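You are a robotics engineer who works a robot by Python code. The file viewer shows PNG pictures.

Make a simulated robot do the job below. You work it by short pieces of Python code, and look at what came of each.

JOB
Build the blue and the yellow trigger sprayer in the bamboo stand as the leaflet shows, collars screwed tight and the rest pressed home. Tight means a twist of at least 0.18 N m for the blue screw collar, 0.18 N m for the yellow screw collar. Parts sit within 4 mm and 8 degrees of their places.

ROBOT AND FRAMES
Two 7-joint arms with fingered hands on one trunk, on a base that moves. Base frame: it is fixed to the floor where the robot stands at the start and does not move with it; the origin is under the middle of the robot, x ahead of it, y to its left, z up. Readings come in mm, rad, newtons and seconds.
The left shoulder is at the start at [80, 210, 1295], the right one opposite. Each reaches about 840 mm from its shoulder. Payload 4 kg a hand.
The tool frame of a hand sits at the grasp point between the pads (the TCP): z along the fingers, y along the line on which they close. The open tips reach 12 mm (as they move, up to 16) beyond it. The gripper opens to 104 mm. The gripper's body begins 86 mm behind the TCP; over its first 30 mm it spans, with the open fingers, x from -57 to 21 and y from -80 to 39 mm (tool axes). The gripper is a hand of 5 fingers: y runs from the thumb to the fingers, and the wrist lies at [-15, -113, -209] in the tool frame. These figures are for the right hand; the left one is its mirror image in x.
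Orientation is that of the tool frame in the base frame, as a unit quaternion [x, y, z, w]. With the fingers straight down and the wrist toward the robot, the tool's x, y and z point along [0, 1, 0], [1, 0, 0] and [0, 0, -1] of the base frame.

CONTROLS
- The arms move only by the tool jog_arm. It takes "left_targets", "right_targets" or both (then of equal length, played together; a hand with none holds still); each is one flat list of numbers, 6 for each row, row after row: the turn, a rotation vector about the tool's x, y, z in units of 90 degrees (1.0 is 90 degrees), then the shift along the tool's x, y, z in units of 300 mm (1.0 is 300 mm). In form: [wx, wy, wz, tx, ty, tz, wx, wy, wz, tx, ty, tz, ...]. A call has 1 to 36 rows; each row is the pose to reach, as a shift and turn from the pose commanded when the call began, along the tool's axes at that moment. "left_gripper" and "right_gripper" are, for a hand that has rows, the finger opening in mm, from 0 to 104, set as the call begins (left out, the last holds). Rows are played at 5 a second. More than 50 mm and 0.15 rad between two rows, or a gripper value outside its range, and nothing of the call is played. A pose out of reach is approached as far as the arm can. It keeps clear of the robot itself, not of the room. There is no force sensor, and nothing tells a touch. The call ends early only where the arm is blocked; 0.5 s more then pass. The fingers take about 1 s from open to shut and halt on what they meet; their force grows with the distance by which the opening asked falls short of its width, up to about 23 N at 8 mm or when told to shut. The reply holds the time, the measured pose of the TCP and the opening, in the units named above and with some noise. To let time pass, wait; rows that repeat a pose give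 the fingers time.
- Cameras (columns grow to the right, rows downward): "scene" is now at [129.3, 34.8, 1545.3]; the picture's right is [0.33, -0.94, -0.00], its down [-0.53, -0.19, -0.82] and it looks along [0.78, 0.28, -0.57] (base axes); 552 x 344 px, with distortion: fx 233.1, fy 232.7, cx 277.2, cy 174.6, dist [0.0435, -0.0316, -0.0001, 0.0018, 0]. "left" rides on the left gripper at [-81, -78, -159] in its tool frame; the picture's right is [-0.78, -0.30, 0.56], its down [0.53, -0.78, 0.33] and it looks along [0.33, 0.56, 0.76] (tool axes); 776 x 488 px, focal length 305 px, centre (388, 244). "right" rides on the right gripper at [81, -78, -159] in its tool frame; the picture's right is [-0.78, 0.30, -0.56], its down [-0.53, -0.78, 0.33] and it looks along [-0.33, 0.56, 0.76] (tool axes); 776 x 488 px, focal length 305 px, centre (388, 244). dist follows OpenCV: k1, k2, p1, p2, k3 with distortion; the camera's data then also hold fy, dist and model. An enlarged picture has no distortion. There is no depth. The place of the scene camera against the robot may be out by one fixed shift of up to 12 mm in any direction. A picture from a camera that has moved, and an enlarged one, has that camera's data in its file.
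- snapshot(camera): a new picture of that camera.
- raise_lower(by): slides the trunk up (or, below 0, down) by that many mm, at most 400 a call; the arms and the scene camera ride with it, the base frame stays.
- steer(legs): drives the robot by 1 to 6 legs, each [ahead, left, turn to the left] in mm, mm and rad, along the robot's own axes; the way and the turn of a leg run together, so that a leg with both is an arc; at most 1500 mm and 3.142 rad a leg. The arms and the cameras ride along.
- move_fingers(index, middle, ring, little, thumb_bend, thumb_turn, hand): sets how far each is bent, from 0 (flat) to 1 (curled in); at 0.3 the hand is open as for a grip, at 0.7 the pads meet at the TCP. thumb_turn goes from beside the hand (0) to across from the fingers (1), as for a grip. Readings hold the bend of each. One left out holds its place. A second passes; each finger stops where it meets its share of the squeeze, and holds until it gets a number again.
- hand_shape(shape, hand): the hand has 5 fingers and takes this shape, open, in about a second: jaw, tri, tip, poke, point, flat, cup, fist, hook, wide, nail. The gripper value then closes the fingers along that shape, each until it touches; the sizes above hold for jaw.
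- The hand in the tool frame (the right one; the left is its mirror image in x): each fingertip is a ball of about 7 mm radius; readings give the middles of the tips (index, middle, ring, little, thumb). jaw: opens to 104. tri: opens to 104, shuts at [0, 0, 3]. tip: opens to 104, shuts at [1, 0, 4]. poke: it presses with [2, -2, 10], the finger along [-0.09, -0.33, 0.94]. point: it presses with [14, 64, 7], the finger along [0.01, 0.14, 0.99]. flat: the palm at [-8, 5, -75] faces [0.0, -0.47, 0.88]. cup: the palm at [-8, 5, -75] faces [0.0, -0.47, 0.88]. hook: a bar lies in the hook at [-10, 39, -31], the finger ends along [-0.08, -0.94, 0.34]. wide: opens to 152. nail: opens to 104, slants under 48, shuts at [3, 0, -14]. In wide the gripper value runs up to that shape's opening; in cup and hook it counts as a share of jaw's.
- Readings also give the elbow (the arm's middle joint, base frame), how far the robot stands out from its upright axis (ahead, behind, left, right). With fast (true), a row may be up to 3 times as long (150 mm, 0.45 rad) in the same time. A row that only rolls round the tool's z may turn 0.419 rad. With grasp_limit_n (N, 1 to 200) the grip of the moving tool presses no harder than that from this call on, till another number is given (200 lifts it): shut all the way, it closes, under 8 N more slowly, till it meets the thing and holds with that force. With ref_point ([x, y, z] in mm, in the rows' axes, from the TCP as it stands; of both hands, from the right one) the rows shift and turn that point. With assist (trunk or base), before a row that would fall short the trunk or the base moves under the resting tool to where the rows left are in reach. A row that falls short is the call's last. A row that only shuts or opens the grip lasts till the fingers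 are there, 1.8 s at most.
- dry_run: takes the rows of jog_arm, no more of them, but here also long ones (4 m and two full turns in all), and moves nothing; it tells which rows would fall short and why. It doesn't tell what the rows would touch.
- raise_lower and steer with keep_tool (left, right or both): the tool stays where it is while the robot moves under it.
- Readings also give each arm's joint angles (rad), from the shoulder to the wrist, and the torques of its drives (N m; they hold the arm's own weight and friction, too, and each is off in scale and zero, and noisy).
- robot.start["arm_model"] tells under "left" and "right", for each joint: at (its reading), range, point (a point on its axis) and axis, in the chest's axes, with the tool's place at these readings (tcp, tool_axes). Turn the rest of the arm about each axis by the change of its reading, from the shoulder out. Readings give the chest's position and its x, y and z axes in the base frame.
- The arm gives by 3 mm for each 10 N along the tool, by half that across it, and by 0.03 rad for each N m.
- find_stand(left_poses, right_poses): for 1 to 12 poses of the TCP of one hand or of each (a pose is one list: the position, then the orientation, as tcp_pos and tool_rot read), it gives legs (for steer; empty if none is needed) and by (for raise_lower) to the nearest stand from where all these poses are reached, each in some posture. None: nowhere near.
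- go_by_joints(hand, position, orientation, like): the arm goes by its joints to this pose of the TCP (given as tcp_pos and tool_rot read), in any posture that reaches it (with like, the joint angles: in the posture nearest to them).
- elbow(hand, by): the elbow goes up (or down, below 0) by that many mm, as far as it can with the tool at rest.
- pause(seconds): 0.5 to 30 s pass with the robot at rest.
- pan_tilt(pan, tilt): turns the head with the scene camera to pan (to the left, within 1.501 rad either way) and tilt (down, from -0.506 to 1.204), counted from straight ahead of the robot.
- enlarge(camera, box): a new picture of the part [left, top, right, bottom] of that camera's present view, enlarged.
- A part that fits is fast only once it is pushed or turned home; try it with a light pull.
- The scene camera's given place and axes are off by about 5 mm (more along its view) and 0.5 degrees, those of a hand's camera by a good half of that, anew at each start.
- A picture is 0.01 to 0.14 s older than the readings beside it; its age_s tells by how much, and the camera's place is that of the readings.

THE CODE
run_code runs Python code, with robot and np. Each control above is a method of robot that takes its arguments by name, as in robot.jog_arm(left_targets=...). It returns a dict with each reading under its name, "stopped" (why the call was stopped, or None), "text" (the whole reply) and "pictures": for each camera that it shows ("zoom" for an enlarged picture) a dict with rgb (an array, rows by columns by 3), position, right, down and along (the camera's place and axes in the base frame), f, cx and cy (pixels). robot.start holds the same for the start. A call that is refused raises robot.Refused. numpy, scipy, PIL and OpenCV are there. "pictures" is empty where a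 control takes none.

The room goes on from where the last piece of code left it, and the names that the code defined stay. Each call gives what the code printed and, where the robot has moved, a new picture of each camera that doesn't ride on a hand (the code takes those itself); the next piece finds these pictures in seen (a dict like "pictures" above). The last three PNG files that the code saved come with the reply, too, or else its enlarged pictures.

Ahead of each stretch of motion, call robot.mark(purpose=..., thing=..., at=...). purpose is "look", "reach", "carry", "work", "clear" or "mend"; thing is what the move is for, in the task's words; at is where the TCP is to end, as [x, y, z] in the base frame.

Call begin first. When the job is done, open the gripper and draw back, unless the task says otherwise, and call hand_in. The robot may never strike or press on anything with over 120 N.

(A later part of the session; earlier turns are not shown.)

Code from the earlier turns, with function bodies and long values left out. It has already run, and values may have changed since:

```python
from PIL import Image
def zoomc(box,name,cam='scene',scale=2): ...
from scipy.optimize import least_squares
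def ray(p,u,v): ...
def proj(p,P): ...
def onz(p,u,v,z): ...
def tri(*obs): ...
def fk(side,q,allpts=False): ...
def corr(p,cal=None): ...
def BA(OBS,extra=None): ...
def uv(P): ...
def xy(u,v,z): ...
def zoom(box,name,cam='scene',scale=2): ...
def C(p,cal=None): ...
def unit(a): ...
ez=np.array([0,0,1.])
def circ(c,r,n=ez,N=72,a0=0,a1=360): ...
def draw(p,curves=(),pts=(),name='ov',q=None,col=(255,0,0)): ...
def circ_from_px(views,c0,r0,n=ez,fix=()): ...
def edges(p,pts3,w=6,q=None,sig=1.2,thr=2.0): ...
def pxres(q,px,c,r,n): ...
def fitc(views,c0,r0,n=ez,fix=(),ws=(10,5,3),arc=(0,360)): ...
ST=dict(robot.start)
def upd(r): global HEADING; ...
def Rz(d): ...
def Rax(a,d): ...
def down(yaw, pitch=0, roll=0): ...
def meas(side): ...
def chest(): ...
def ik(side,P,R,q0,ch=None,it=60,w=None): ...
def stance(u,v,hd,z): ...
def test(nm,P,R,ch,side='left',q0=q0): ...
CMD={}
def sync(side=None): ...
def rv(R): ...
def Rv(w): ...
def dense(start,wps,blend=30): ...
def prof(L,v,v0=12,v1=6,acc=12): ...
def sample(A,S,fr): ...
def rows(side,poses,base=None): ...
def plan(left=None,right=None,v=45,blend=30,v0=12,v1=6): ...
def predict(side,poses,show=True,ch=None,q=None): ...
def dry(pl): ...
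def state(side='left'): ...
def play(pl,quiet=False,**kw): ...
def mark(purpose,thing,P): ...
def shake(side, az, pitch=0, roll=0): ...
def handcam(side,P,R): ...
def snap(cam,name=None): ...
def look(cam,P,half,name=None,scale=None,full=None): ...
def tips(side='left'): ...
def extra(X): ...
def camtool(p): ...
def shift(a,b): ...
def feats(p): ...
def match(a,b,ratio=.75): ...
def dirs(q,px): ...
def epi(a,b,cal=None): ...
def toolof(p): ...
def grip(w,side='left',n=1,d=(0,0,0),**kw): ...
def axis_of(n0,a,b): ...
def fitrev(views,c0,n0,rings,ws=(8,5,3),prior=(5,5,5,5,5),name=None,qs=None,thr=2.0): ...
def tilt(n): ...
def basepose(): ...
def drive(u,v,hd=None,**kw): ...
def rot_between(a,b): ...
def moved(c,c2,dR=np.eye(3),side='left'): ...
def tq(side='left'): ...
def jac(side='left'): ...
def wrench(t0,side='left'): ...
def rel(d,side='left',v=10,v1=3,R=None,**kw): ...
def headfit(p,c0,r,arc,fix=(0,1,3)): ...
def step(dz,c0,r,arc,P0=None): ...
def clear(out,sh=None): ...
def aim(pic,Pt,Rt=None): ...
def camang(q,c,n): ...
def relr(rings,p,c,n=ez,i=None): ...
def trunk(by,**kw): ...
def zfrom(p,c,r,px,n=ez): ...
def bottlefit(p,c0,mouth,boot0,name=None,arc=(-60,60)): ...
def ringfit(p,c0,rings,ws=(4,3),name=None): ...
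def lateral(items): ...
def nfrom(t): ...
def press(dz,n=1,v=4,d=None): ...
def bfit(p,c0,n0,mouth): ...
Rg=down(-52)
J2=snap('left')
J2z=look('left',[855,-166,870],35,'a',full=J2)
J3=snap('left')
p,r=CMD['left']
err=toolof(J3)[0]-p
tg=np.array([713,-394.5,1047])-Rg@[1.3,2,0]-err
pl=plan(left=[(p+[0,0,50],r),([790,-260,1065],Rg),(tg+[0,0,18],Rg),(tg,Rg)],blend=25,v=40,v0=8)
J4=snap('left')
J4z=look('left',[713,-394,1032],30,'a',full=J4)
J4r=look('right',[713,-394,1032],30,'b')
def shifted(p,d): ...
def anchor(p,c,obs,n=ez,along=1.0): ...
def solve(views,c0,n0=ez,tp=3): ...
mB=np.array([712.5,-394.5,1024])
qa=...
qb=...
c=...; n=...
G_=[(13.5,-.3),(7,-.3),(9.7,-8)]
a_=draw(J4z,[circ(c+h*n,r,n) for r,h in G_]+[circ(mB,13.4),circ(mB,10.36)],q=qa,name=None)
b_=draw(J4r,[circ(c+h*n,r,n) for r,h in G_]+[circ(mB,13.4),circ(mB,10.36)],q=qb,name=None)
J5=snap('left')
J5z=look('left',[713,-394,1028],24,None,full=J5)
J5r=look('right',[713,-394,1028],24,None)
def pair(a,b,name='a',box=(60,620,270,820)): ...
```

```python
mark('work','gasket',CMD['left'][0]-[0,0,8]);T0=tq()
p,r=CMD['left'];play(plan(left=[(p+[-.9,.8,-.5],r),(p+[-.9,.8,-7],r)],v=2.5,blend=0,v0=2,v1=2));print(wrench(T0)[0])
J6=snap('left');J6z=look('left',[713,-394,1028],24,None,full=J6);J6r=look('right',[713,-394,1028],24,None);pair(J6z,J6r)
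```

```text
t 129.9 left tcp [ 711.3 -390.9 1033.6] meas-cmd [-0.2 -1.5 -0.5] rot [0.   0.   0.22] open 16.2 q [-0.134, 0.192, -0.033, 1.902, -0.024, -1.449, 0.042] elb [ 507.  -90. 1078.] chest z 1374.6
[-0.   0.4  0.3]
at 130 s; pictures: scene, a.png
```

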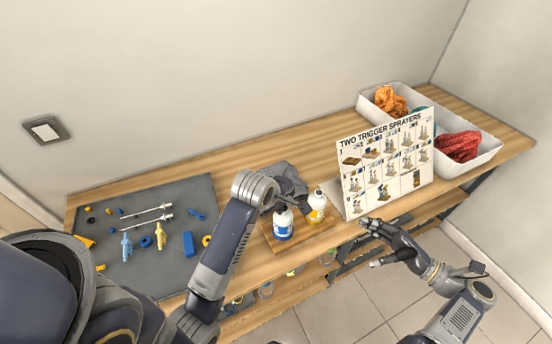

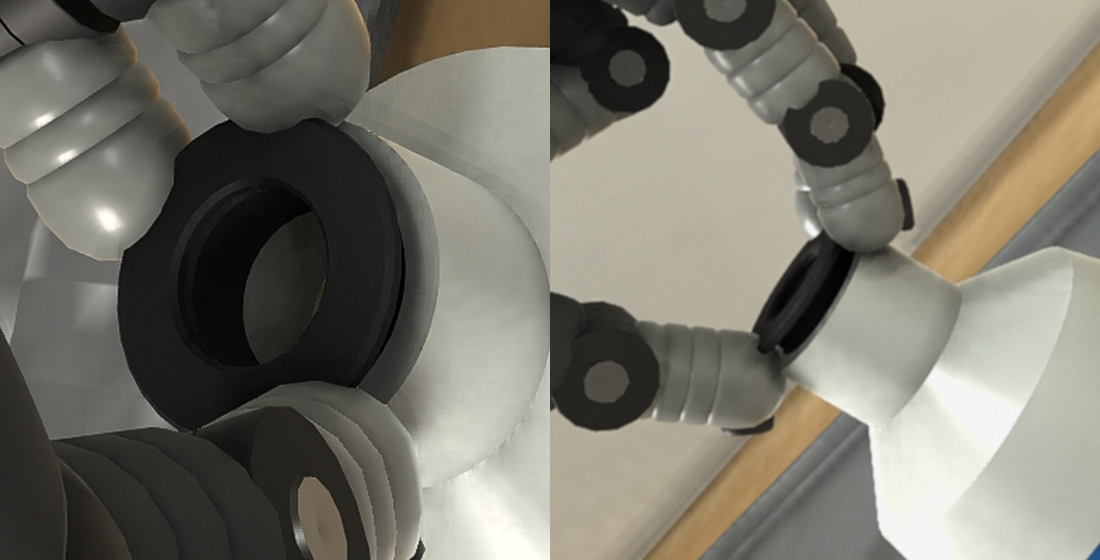

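```python
press(-3.5,1,v=2)
J7=snap('left');J7z=look('left',[713,-394,1028],24,None,full=J7);J7r=look('right',[713,-394,1028],24,None);pair(J7z,J7r)
press(-4,1,v=2)
J8=snap('left');J8z=look('left',[713,-394,1028],24,None,full=J8);J8r=look('right',[713,-394,1028],24,None);pair(J8z,J8r,'b')
```

```text
cmd [ 711.5 -389.3 1030.6] meas-cmd [-1.  -4.4  0.1] F [-0.4  0.5 -2.1] open 16.8
cmd [ 711.5 -389.3 1026.6] meas-cmd [ 0.7 -3.4  2.2] F [-0.7  0.9 -4. ] open 16.7
at 131 s; pictures: scene, a.png, b.png
```

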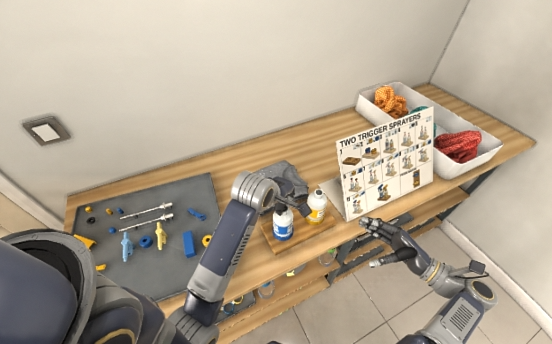

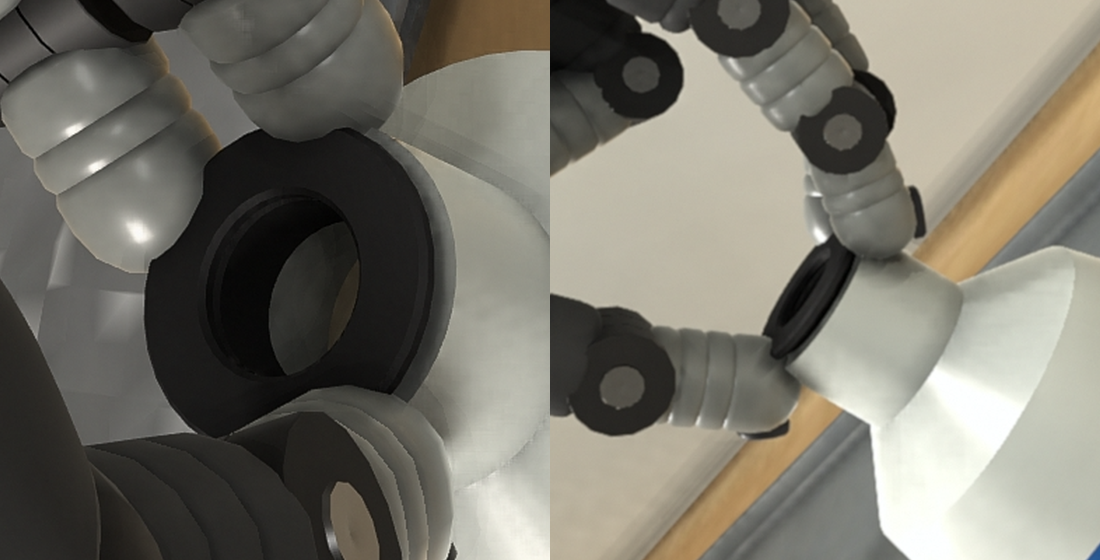

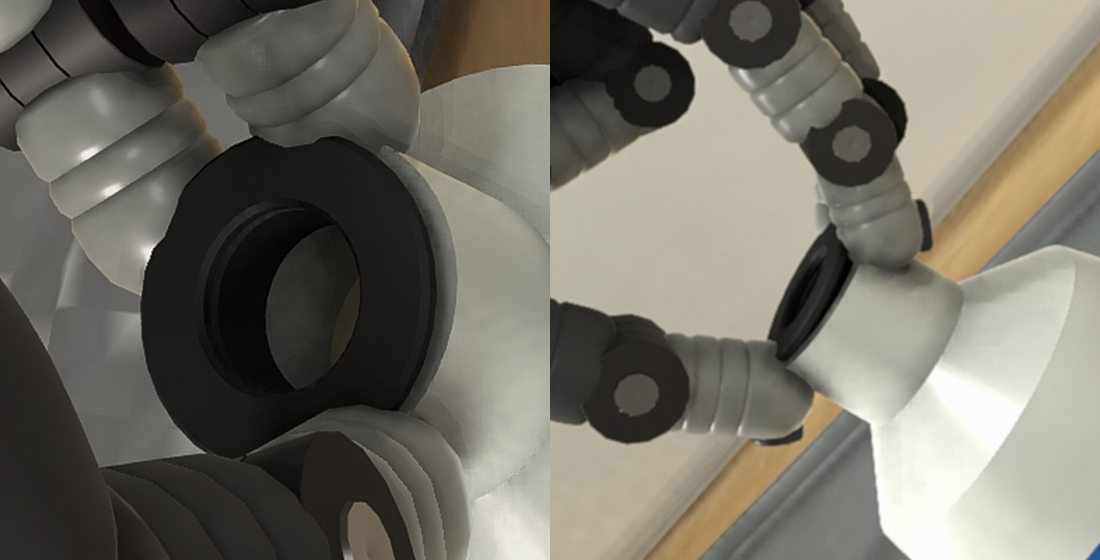

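```python
rel([0,0,2],v=2,quiet=True)
grip(32)
K0r=look('right',[713,-394,1028],24,None)
rel([0,0,16],v=8,quiet=True)
grip(3,grasp_limit_n=200);print(ST['left_fingertips'])
K1=snap('left');K1z=look('left',[713,-394,1028],24,None,full=K1);K1r=look('right',[713,-394,1028],24,None);pair(K0r,K1r);pair(K1z,K1r,'b')
```

```text
t 133.1 left tcp [ 712.  -391.1 1028.1] meas-cmd [ 0.5 -1.7 -0.5] rot [0.11 0.03 0.22] open 32.2 q [-0.133, 0.178, -0.031, 1.895, -0.023, -1.428, 0.04] elb [ 502.  -87. 1074.] chest z 1375.5
t 135.8 left tcp [ 711.  -391.5 1045. ] meas-cmd [-0.5 -2.2  0.4] rot [0.11 0.03 0.22] open 3.4 q [-0.133, 0.215, -0.033, 1.92, -0.023, -1.487, 0.04] elb [ 511.  -93. 1078.] chest z 1375.5
[[-7.8, 6.5, 4.0], [9.7, 6.2, 3.2], [24.9, -8.0, -56.7], [36.1, -7.5, -62.6], [0.0, -4.2, 0.8]]
at 136 s; pictures: scene, a.png, b.png
```

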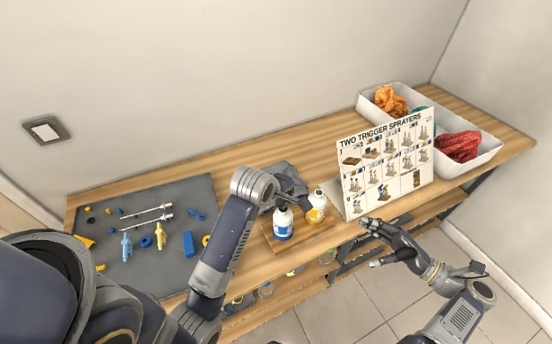

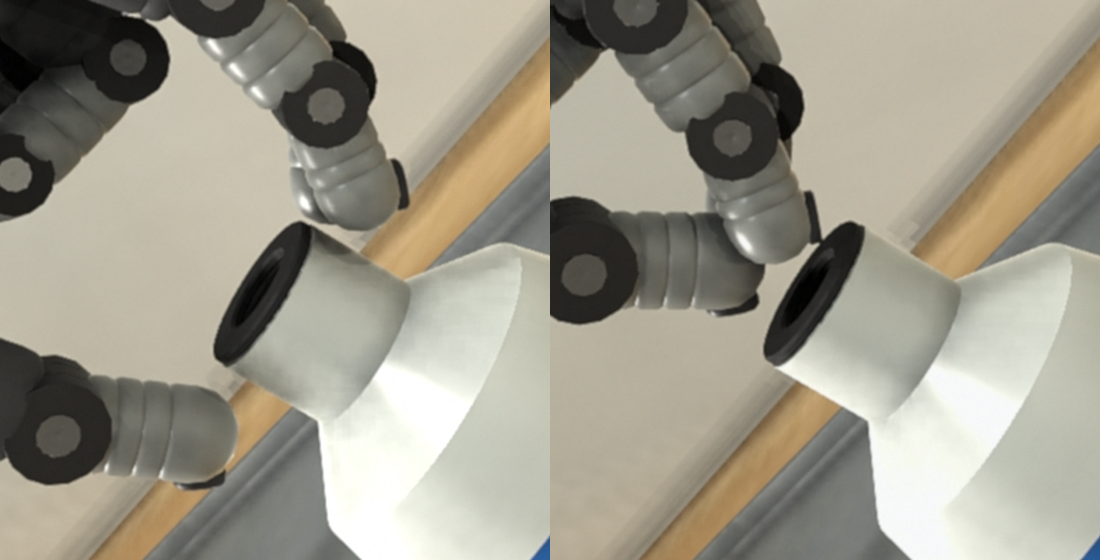

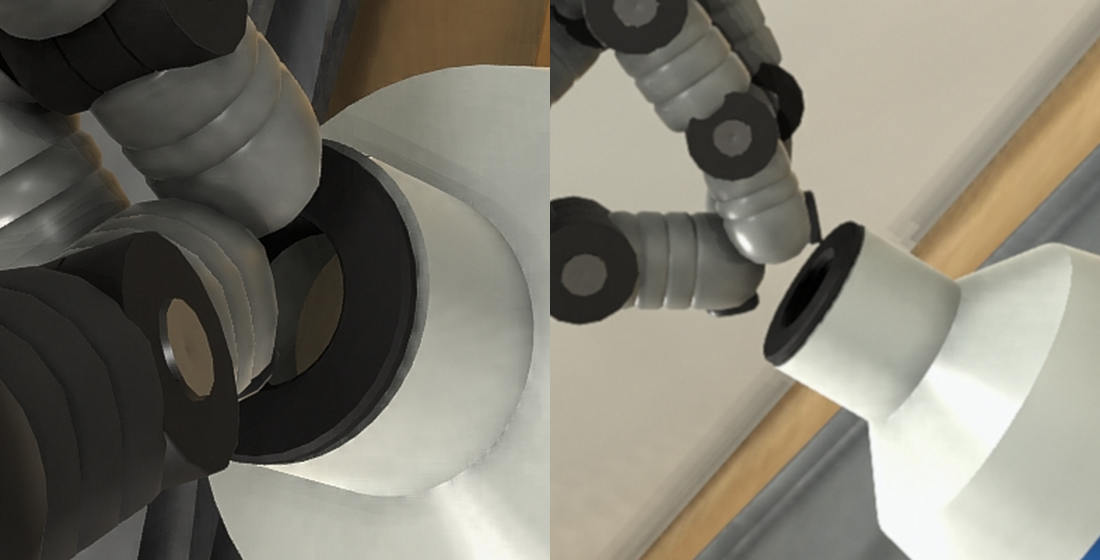

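```python
T0=tq();rel([0,0,-16],v=5,left_gripper=8);print(wrench(T0)[0])
K2r=look('right',[713,-394,1028],24,None)
pair(K1r,K2r)
K2s=look('scene',[1061,194,868],60,'b')
```

```text
t 137.1 left tcp [ 711.1 -393.6 1038.5] meas-cmd [-0.4 -4.2  9.9] rot [-1.02 -0.63  0.37] open 7.8 q [-0.133, 0.192, -0.033, 1.908, -0.023, -1.436, 0.044] elb [ 507.  -90. 1078.] chest z 1375.6
[ -0.2  -0.5 -17.9]
at 137 s; pictures: scene, a.png, b.png
```

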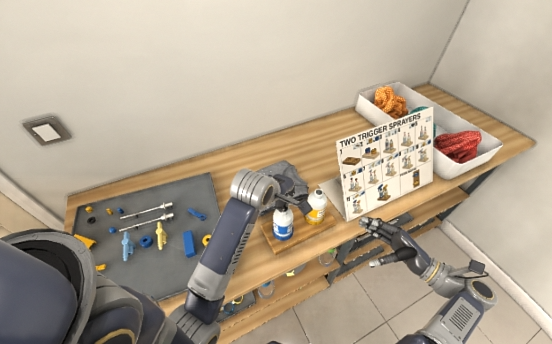

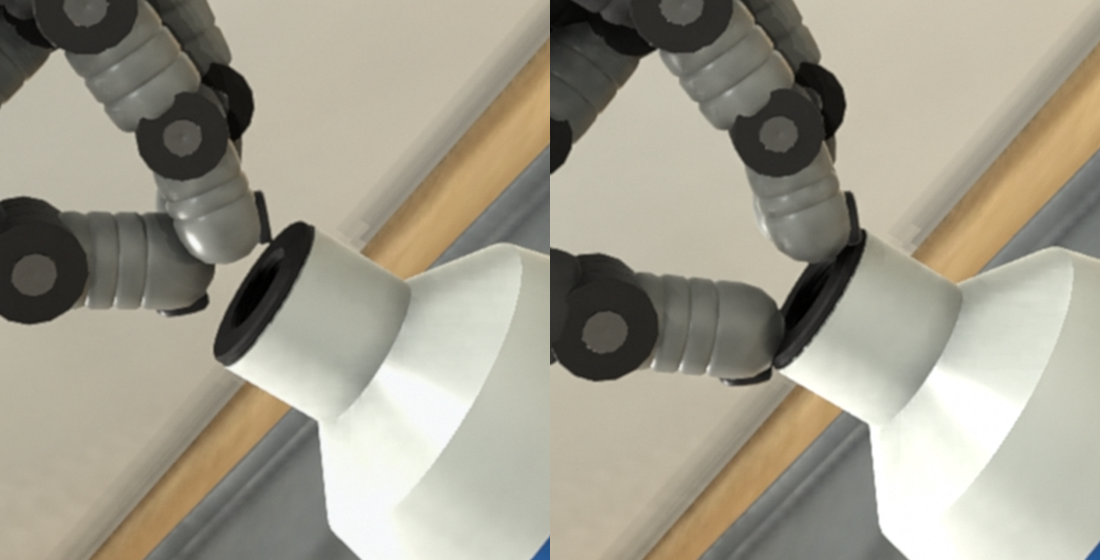

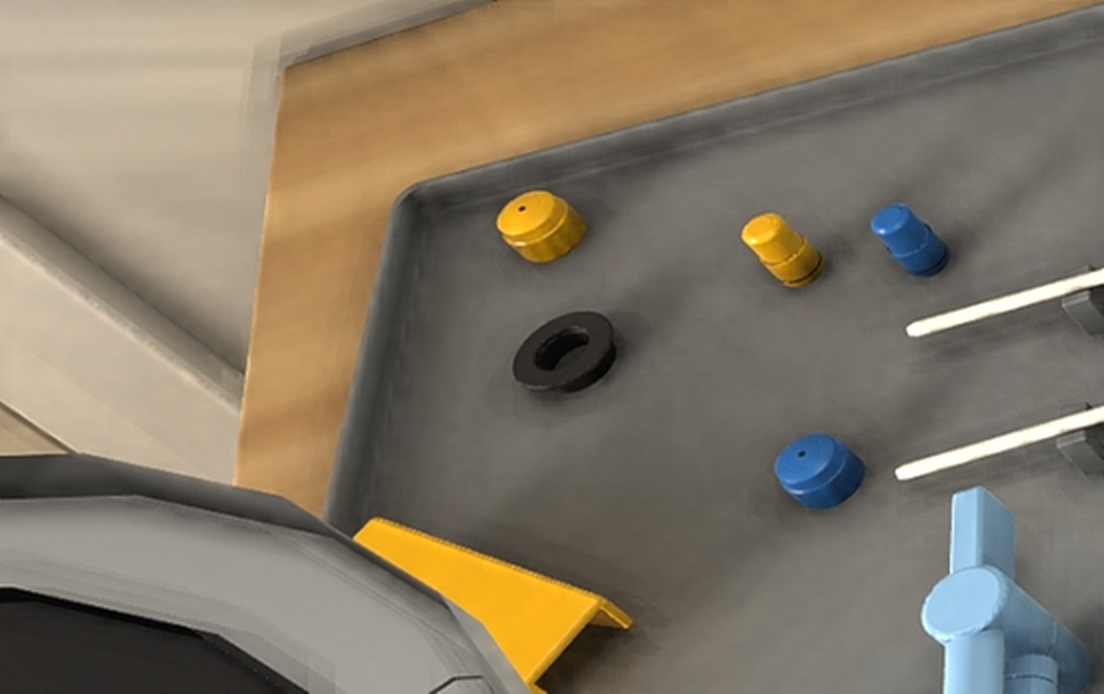

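```python
p,r=CMD['left'];Rg2=down(48);OBST={}
mark('reach','gasket',[1060,193,878])
pl=plan(left=[(p+[0,0,45],r),([850,-150,1060],down(-10)),([1057,192,985],Rg2)],blend=25,v0=8)
predict('left',pl['left']);play(pl,left_gripper=42)
K3r=look('right',[713,-394,1028],24,None);pair(K1r,K3r,'b')
trunk(-72)
L1=snap('left');L1z=look('left',[1060,193,875],50,'a',full=L1)
```

```text
0 err 0 [-0.13  0.2  -0.03  1.9  -0.01 -1.45  0.03] elb [ 506.  -89. 1078.] wr [ 654. -291. 1246.]
  5 err 0 [ 0.07  0.16  0.14  2.07 -0.04 -1.58  0.02] elb [ 501.  -78. 1077.] wr [ 691. -198. 1276.]
  10 err 0 [ 0.39  0.26  0.41  1.88 -0.1  -1.47 -0.03] elb [ 534.  -88. 1082.] wr [ 779.  -68. 1254.]
  15 err 0 [ 0.73  0.66  0.55  1.22 -0.42 -1.15  0.13] elb [ 650.  -78. 1129.] wr [ 905.   59. 1212.]
  19 err 0 [ 0.94  0.93  0.54  0.69 -0.68 -0.95  0.43] elb [ 710.  -32. 1183.] wr [ 970.  118. 1194.]
t 141.8 left tcp [1057.4  189.4  983.6] meas-cmd [ 0.4 -2.6 -1.4] rot [ 0.11 -0.3   0.09] open 43.9 q [0.925, 0.911, 0.562, 0.74, -0.67, -0.958, 0.405] elb [ 710.  -38. 1177.] chest z 1373.6
trunk moved -71.69999999999982 {'left': array([ 1.4, -2.2,  0.2]), 'right': array([0.1, 1.1, 1.4])}
at 143 s; pictures: scene, b.png, a.png
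```

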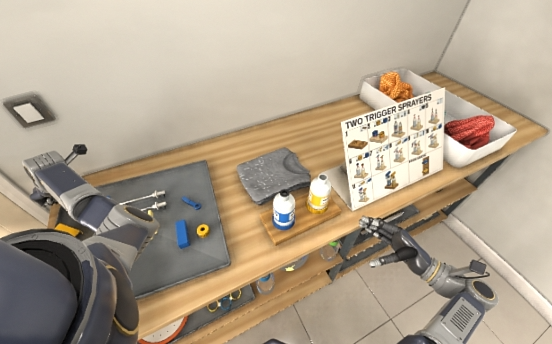

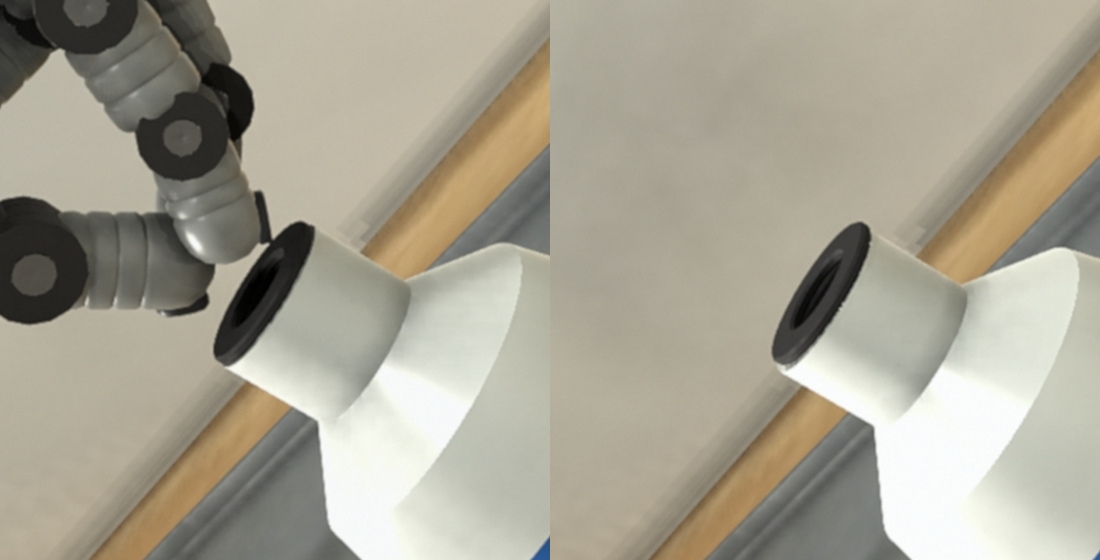

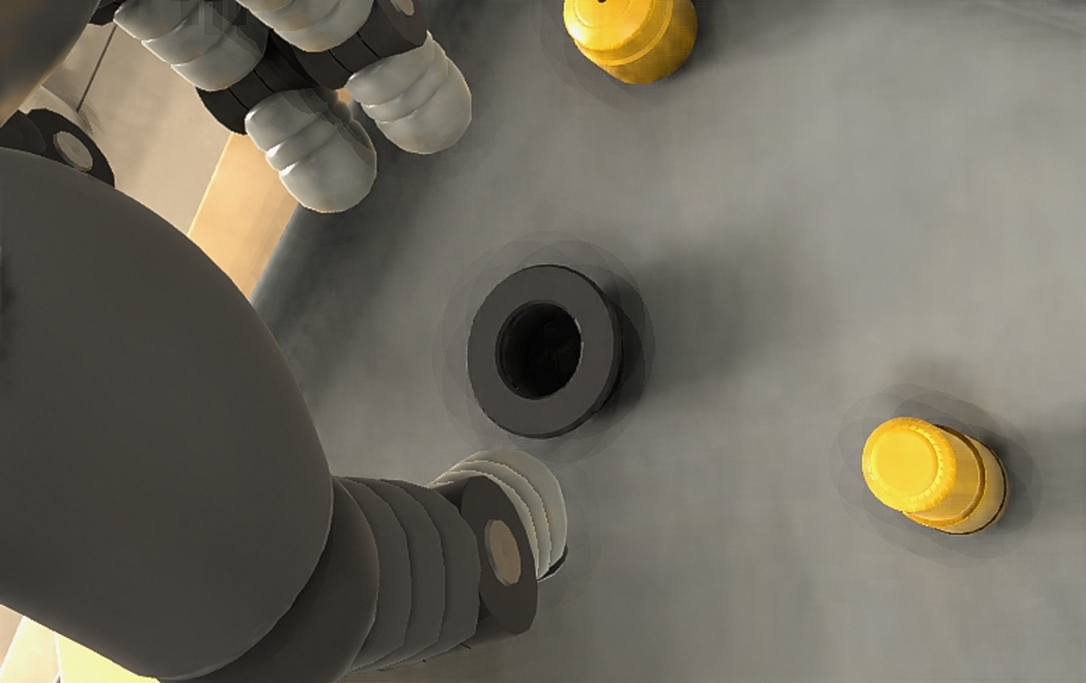

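```python
g1,e=circ_from_px([(L1z,[(548,264),(500,283),(468,350),(485,412),(540,438),(592,410),(617,345),(595,283)])],[1060,193,871.5],13.4,fix=(2,));print(g1,e,toolof(L1)[0])
g=aim(L1,np.array([g1[0],g1[1],878.3])-Rg2@[.8,1.8,0])
play(plan(left=[(g[0]+[0,0,15],g[1]),(g[0]+[0,0,2.5],g[1])],v=15,blend=8,v1=4));T0=tq()
press(-2.5,v=2)
L2=snap('left');L2z=look('left',[1060,193,871],35,'a',full=L2);P,R=toolof(L2);print(P)
```

```text
[1058.84  195.4   871.5    13.13] 0.1178549254430067 [1058.22  189.31  912.95]
t 144.3 left tcp [1057.   193.2  880.6] meas-cmd [-0.  -3.  -0.3] rot [-0.05 -0.1   0.09] open 43.9 q [0.955, 0.904, 0.564, 0.639, -0.698, -0.864, 0.452] elb [ 705.  -31. 1104.] chest z 1301.9
cmd [1057.   196.2  878.4] meas-cmd [-0.2 -2.6  1.2] F [ 0.  -0.2 -0.1] open 43.9
[1056.84  194.31  879.78]
at 146 s; pictures: scene, a.png
```

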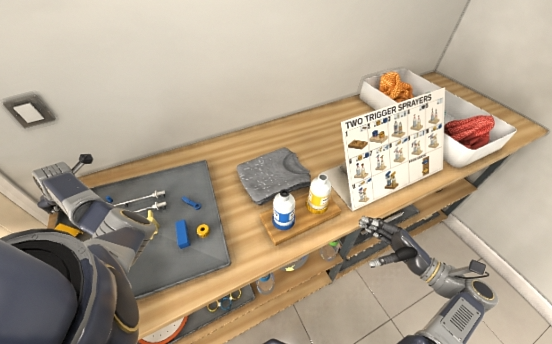

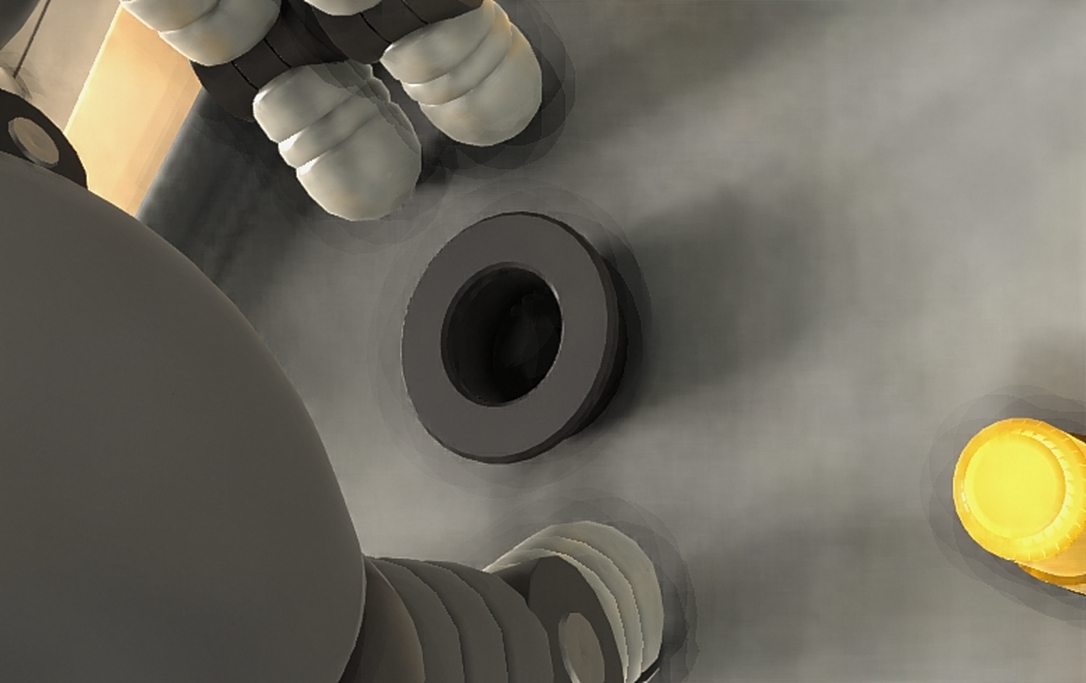

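```python
def flange(p,zz,c0):
    x,e,E=fitc([p],[c0[0],c0[1],zz],13.4,fix=(2,),ws=(12,6,3),arc=(camang(C(p),np.array(c0),ez)+70,camang(C(p),np.array(c0),ez)+290));return x,e
for p,pf,c0 in ((J2z,J2,[853,-166,871]),(L2z,L2,[1058,195.5,871.5])):
    P,R=toolof(pf);x,e=flange(p,P[2]-6,c0);print(x,e,R.T@(x[:3]-P))
```

```text
[ 853.12 -165.89  871.26   13.37] 0.31 [0.71 1.11 6.  ]
[1059.05  195.89  873.78   13.18] 0.45 [-0.57  2.62  6.01]
at 146 s; pictures: none, as the robot has not moved
```

```python
d=Rg2@[0,1.8,1.9];rel(d,v=3,quiet=True);print(wrench(T0)[0])
grip(0,grasp_limit_n=8);print(ST['left_fingertips'])
L3=snap('left');P,R=toolof(L3);p,r=CMD['left'];err=P-p;print(err)
mark('carry','gasket',[715,-518,1032]);Rt=down(-50)
tg=np.array([717,-518.4,1046])-Rt@[1.3,2,0]-err
pl=plan(left=[(p+[0,0,60],r),([820,-300,1075],down(-30)),(tg+[0,0,22],Rt),(tg,Rt)],blend=25,v=45,v0=8)
predict('left',pl['left']);play(pl)
L4=snap('left');L4z=look('left',[717,-518,1030],24,'a',full=L4);L4r=look('right',[717,-518,1032],24,'b')
```

```text
[ 1.   0.5 -0.6]
t 147.7 left tcp [1058.1  193.8  877.4] meas-cmd [-0.2 -3.8  0.9] rot [ 0.01 -0.26  0.09] open 17.4 q [0.962, 0.906, 0.562, 0.623, -0.702, -0.853, 0.456] elb [ 709.  -28. 1104.] chest z 1301.9
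[[-8.9, 15.9, 4.1], [8.5, 14.6, 4.0], [24.6, -7.4, -57.2], [36.0, -7.9, -62.8], [-0.2, -18.2, 2.5]]
[-0.58 -1.91  1.7 ]
  0 err 0 [ 0.97  0.93  0.56  0.6  -0.71 -0.86  0.46] elb [ 711.  -26. 1109.] wr [ 971.  123. 1094.]
  6 err 0 [ 0.58  0.63  0.59  1.46 -0.37 -1.33  0.  ] elb [ 641. -102. 1050.] wr [ 880.   18. 1186.]
  12 err 0 [ 0.16  0.46  0.4   1.95 -0.18 -1.72 -0.08] elb [ 571. -132. 1024.] wr [ 769. -144. 1251.]
  18 err 0 [-0.25  0.61  0.12  1.79 -0.19 -1.76  0.09] elb [ 561. -193. 1045.] wr [ 686. -334. 1279.]
  23 err 0 [-0.38  0.68  0.05  1.54 -0.18 -1.59  0.18] elb [ 550. -218. 1056.] wr [ 654. -419. 1254.]
t 153.8 left tcp [ 714.9 -519.6 1043.7] meas-cmd [-0.4 -3.8 -0.6] rot [ 0.28 -0.16  0.01] open 17.1 q [-0.367, 0.675, 0.019, 1.546, -0.169, -1.59, 0.199] elb [ 554. -217. 1056.] chest z 1304.2
at 154 s; pictures: scene, a.png, b.png
```

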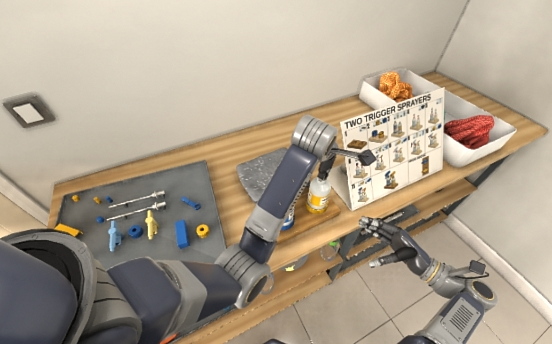

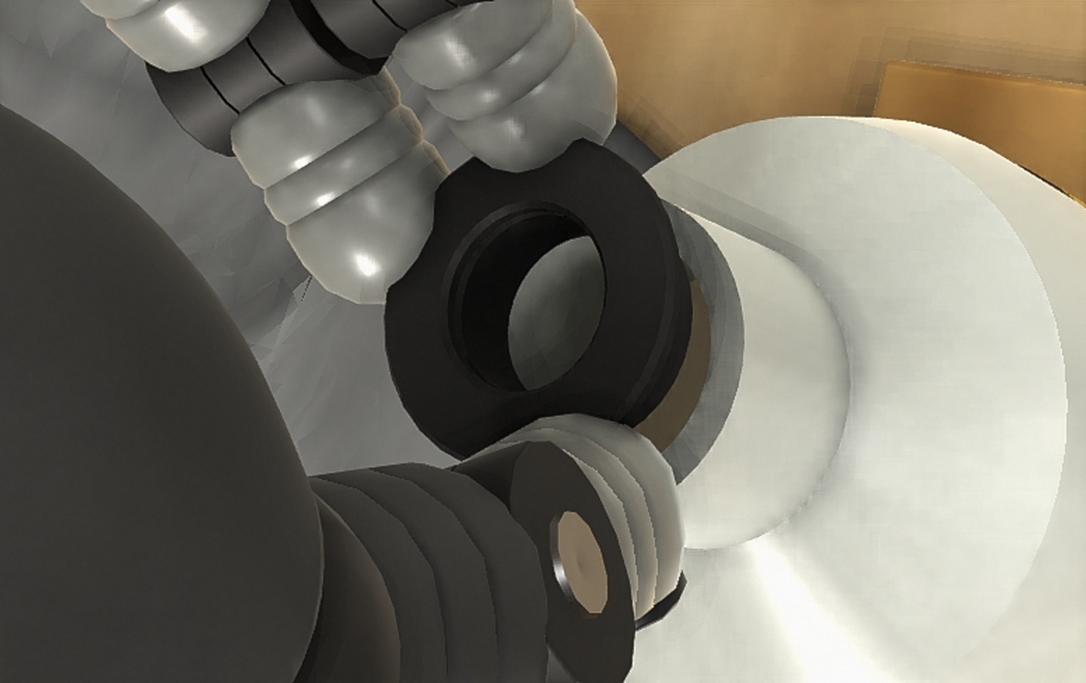

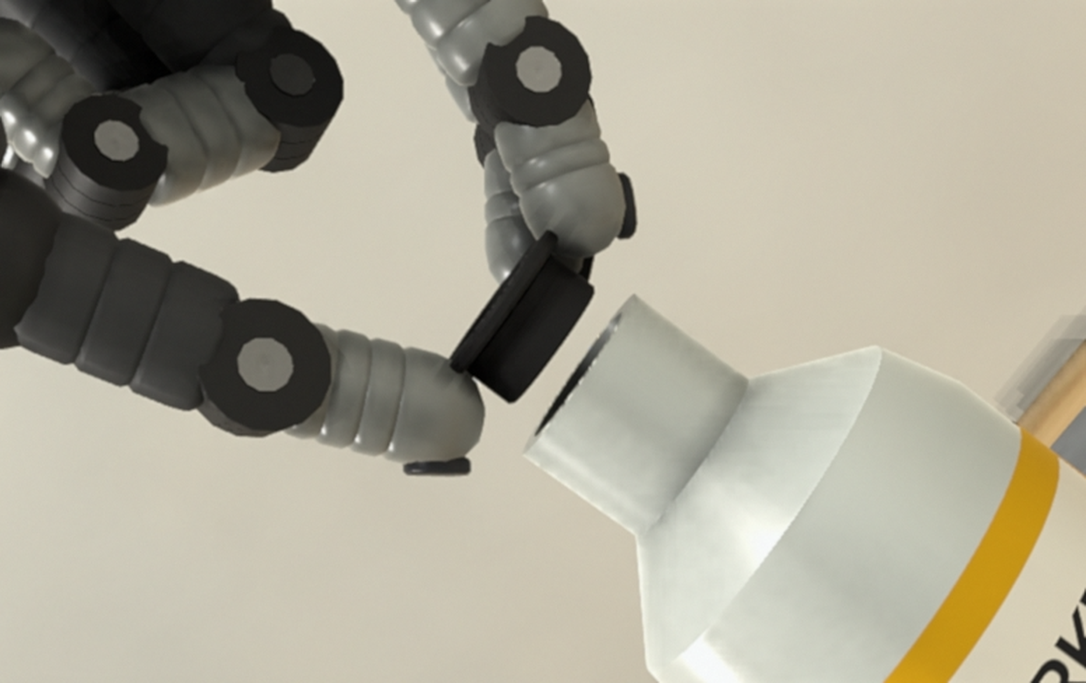

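```python
mY=np.array([717,-518.4,1024])
qa=anchor(L4z,mY,[(13.4,0,[(744,340),(735,280),(700,225),(665,200),(735,410),(700,465)]),(10.36,0,[(711,340),(705,295),(700,395),(665,448)])],along=.3)
qb=anchor(L4r,mY,[(13.4,0,[(634,295),(524,455),(570,368),(590,375)])],along=.3)
c,n=solve([(qa,[(7.0,-.3,[(605,285),(595,240),(590,340),(555,380)]),(13.4,-.3,[(386,320),(392,380),(420,432),(455,460),(640,178),(600,145)]),(7,-8,[(509,325),(525,275),(560,243),(515,365)])]),
           (qb,[(13.4,-1,[(553,234),(453,367)]),(9.7,-8,[(595,289),(554,347),(513,403)])])],[716,-519,1037.5])
print(c,tilt(n),'need',mY-(c-8.3*n))
def endsmid(q,a,b,P):
    """point on the ray through the middle of two pixels that is nearest to P"""
    o,d=ray(q,(a[0]+b[0])/2,(a[1]+b[1])/2);return o+d*((np.array(P)-o)@d)
qr=C(L4r);d=endsmid(qr,(635,294),(523,456),mY)-endsmid(qr,(596,289),(513,404),mY);print(d)
```

```text
anchor left [0.86 0.28 0.55] rms px 1.33
anchor right [ 0.32 -1.24 -1.58] rms px 2.34
solve rms px 3.47
[ 716.13 -520.14 1037.4 ] [ 0.56 -1.42] need [ 0.95  1.54 -5.1 ]
[-0.63  1.02 -4.8 ]
at 154 s; pictures: none, as the robot has not moved
```

```python
mark('work','gasket',CMD['left'][0]-[0,0,11]);T0=tq()
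p,r=CMD['left'];play(plan(left=[(p+[.9,1.8,-2],r),(p+[.9,1.8,-10.5],r)],v=3,blend=0,v0=2.5,v1=2));print(wrench(T0)[0])
L5r=look('right',[717,-518,1028],24,None);L5z=look('left',[717,-518,1028],24,None);pair(L5z,L5r)
```

```text
t 154.9 left tcp [ 715.5 -516.4 1035.7] meas-cmd [-0.6 -2.4  1.9] rot [ 0.01 -0.47 -0.14] open 17.4 q [-0.363, 0.651, 0.019, 1.553, -0.168, -1.567, 0.199] elb [ 551. -211. 1052.] chest z 1301.9
[-0.4  0.1 -6.5]
at 155 s; pictures: scene, a.png
```

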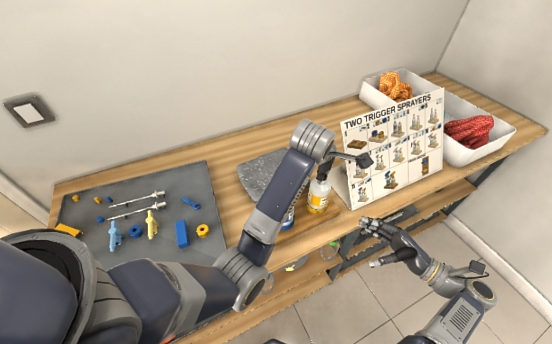

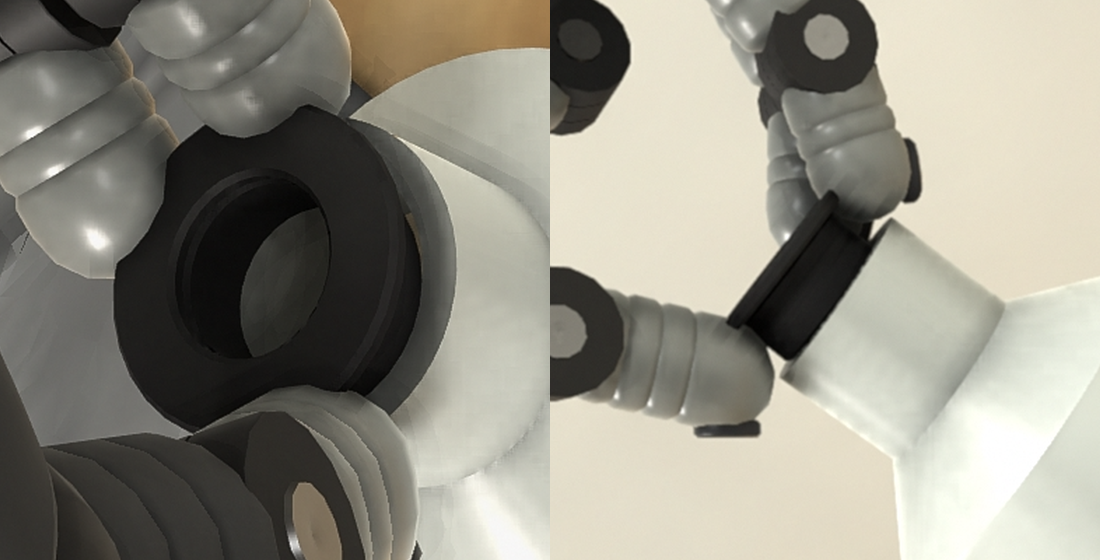

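```python
p,r=CMD['left'];play(plan(left=[(p+[.3,-.2,4.5],r),(p+[.9,-.7,4.5],r),(p+[.9,-.7,0],r)],v=2,blend=0,v0=2,v1=2));print(wrench(T0)[0])
L5r=look('right',[717,-518,1028],24,None);L5z=look('left',[717,-518,1028],24,None);pair(L5z,L5r)
```

```text
t 156.2 left tcp [ 717. -517. 1035.] meas-cmd [-0.1 -2.3  1.2] rot [ 0.03 -0.11  0.01] open 15.6 q [-0.361, 0.656, 0.019, 1.543, -0.166, -1.566, 0.197] elb [ 553. -214. 1053.] chest z 1301.8
[ 0.5 -0.5 -4.3]
at 156 s; pictures: scene, a.png
```

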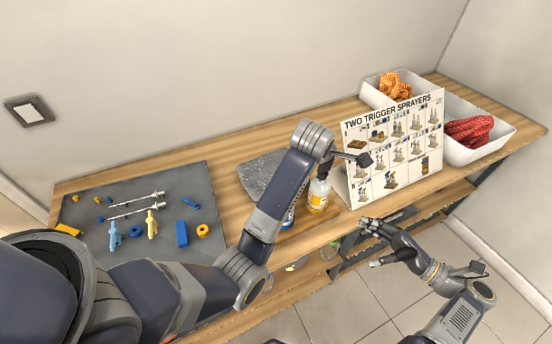

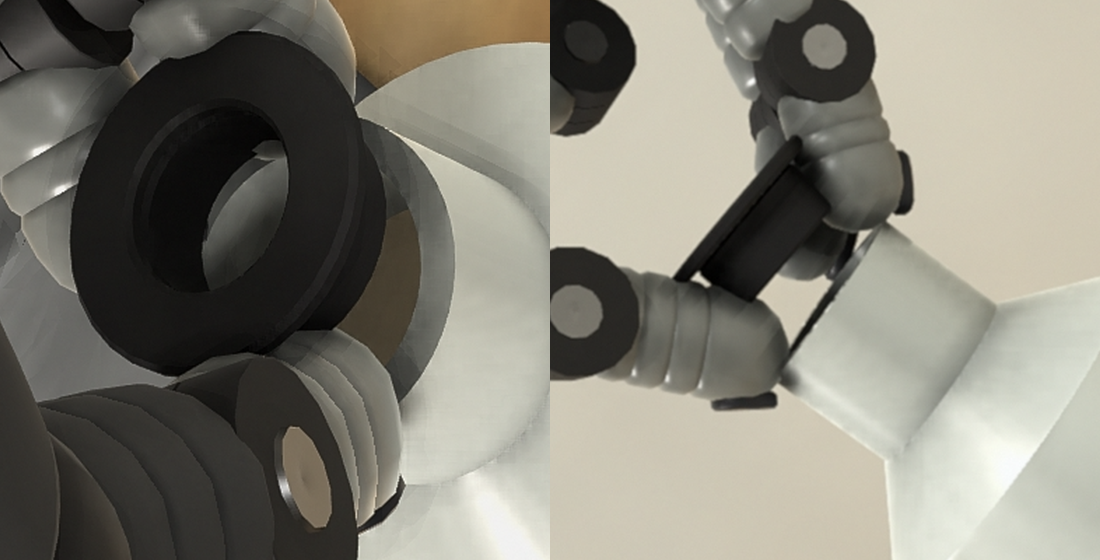

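```python
mark('mend','gasket',CMD['left'][0]+[0,0,1])
grip(20,d=[0,0,1.2]);print(ST['left_fingertips'])
L5r=look('right',[717,-518,1028],24,None);L5z=look('left',[717,-518,1028],24,None);pair(L5z,L5r)
```

```text
t 156.8 left tcp [ 717.2 -517.1 1034.6] meas-cmd [ 0.1 -2.4 -0.4] rot [ 0.14 -0.08  0.01] open 18.7 q [-0.361, 0.656, 0.019, 1.543, -0.166, -1.567, 0.197] elb [ 553. -214. 1053.] chest z 1301.7
[[-7.6, 15.7, 2.9], [9.3, 10.0, 0.8], [25.5, -5.5, -66.2], [37.5, -5.7, -71.8], [0.0, -15.1, 2.2]]
at 157 s; pictures: scene, a.png
```

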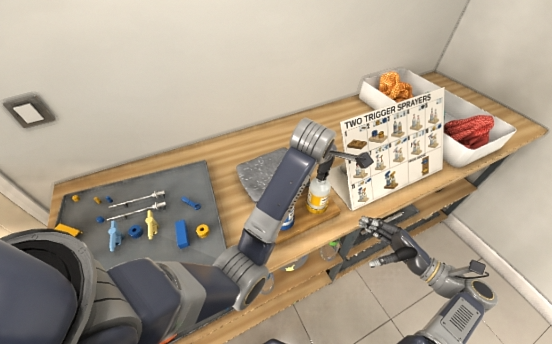

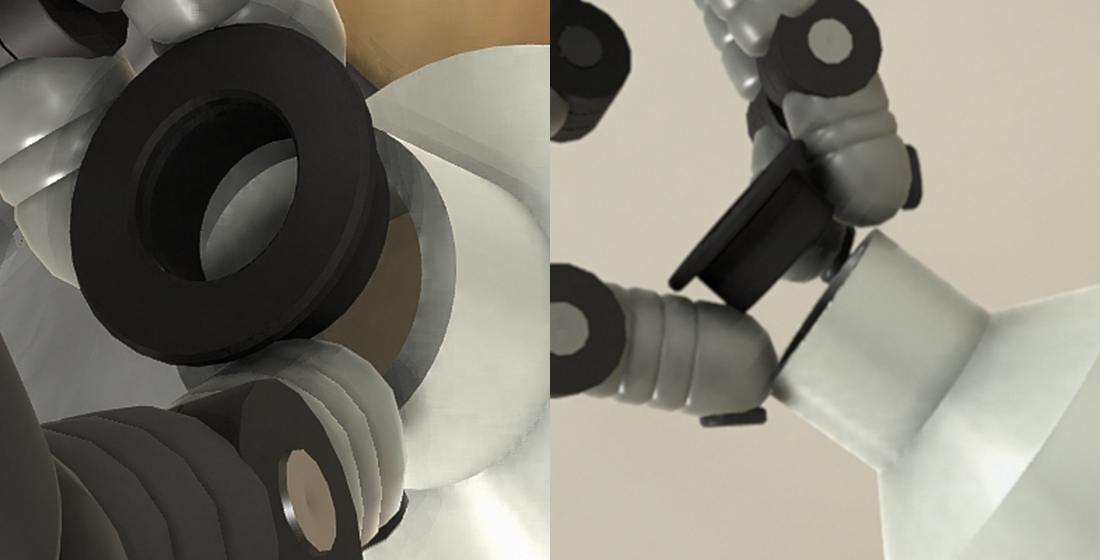

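```python
rel([0,0,2],v=1.5,quiet=True)
grip(23.2);print(ST['left_fingertips'])
L5r=look('right',[717,-518,1028],24,None);L5z=look('left',[717,-518,1028],24,None);pair(L5z,L5r)
```

```text
t 158.4 left tcp [ 716.7 -518.7 1036.5] meas-cmd [-0.4 -4.  -0.5] rot [ 0.06 -0.22  0.01] open 23.8 q [-0.361, 0.658, 0.019, 1.546, -0.166, -1.571, 0.195] elb [ 553. -214. 1053.] chest z 1302.5
[[-7.7, 15.9, 2.4], [8.5, 13.5, 2.2], [25.5, -5.5, -66.2], [37.5, -5.7, -71.8], [0.8, -18.0, 2.4]]
at 159 s; pictures: scene, a.png
```

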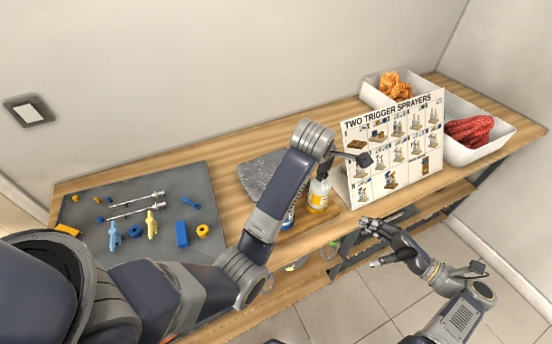

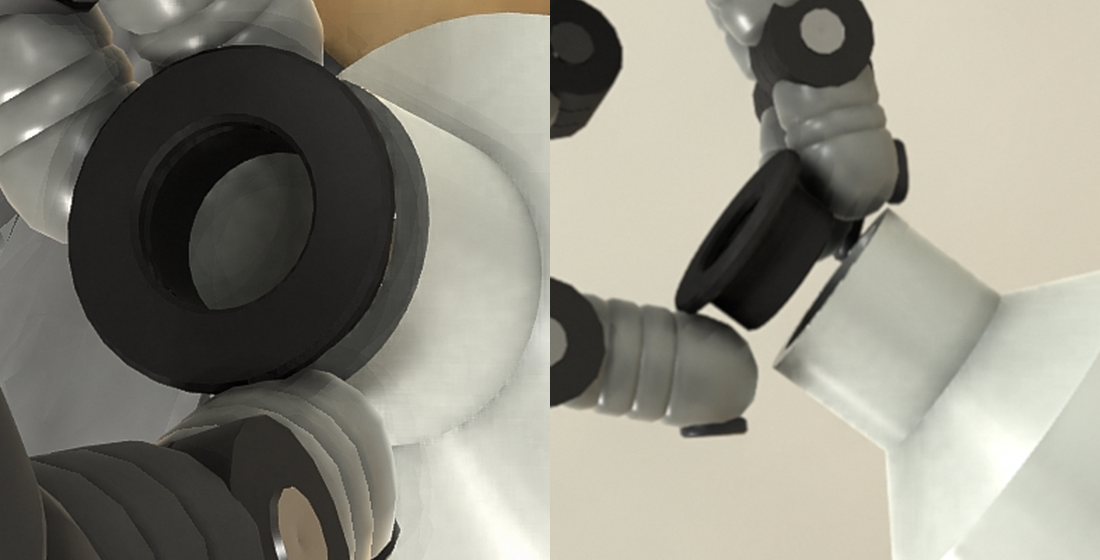

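```python
rel([0,0,-1.5],v=1.5,quiet=True)
grip(26.4);print(ST['left_fingertips'])
L5r=look('right',[717,-518,1028],24,None);L5z=look('left',[717,-518,1028],24,None);pair(L5z,L5r)
```

```text
t 160.5 left tcp [ 716.8 -516.9 1035.1] meas-cmd [-0.3 -2.2 -0.4] rot [ 0.06 -0.22  0.01] open 25.1 q [-0.361, 0.658, 0.019, 1.545, -0.168, -1.569, 0.199] elb [ 553. -214. 1053.] chest z 1302.5
[[-7.9, 17.5, 4.0], [8.8, 14.4, 1.4], [25.5, -5.5, -66.2], [37.5, -5.7, -71.8], [0.4, -20.0, 2.2]]
at 161 s; pictures: scene, a.png
```

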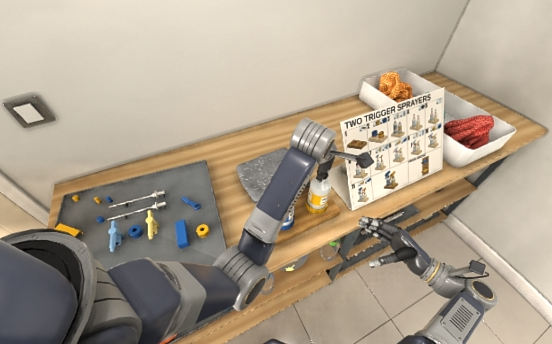

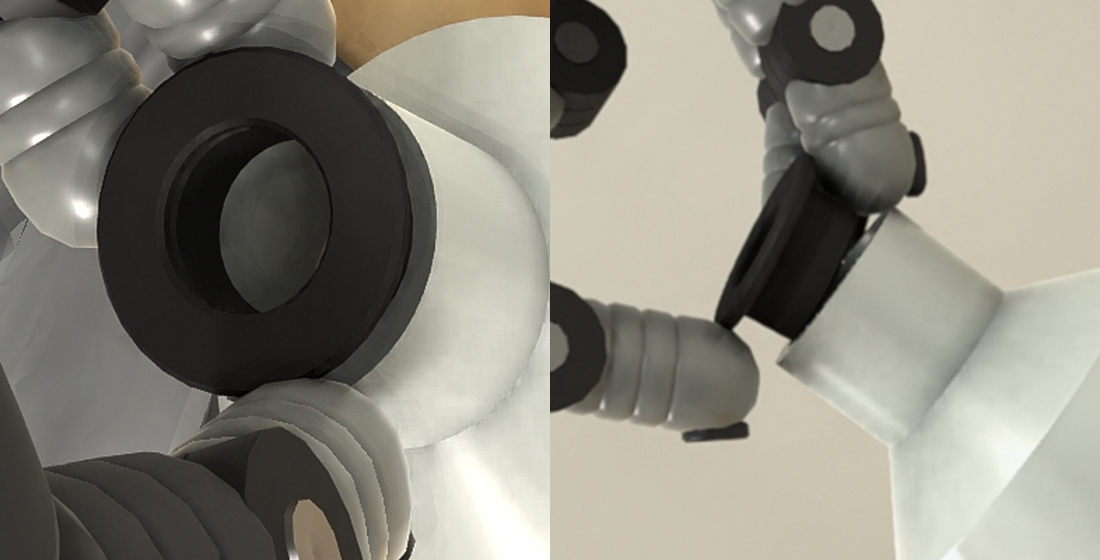

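```python
grip(31);print(ST['left_fingertips'])
L5r=look('right',[717,-518,1028],24,None);L5z=look('left',[717,-518,1028],24,None);pair(L5z,L5r)
```

```text
t 161.4 left tcp [ 716.3 -518.  1037.9] meas-cmd [-0.8 -3.3  2.4] rot [-0.16 -0.28  0.11] open 34.7 q [-0.361, 0.66, 0.019, 1.546, -0.168, -1.567, 0.199] elb [ 553. -214. 1053.] chest z 1302.2
[[-8.2, 24.2, 3.1], [8.2, 26.5, 2.5], [24.9, -7.5, -57.7], [37.1, -6.4, -64.1], [0.1, -23.3, 3.3]]
at 161 s; pictures: scene, a.png
```

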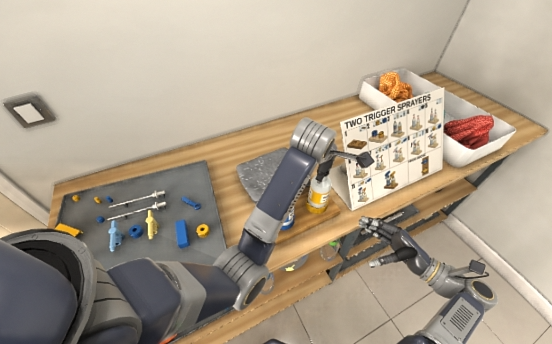

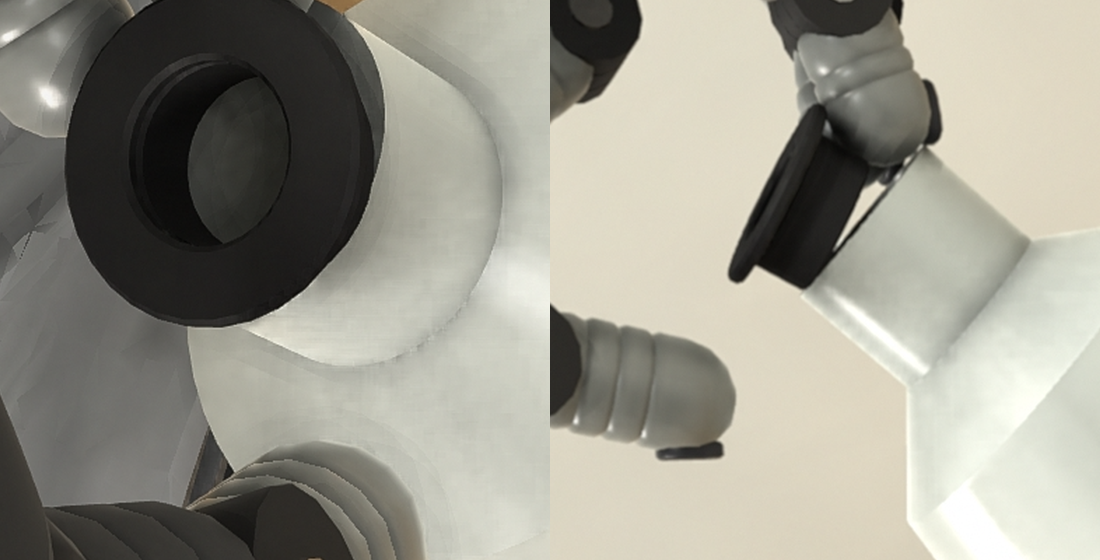

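```python
M1=snap('left');M1z=look('left',[720,-522,1020],45,'a',full=M1);M1r=look('right',[720,-520,1000],70,'b');M1s=look('scene',[717,-518,980],70,'c')
print(ST['left_joint torques'],wrench(T0))
```

```text
[0.27, 8.51, 0.51, 2.51, -0.01, 0.2, 0.04] (array([-0. , -0.4, -5.6]), array([ 0.47, -1.08, -5.15,  0.2 ,  0.14, -0.01]), array([ 0.04, -2.57,  0.01, -2.  ,  0.12, -0.59, -0.04]))
at 161 s; pictures: a.png, b.png, c.png
```

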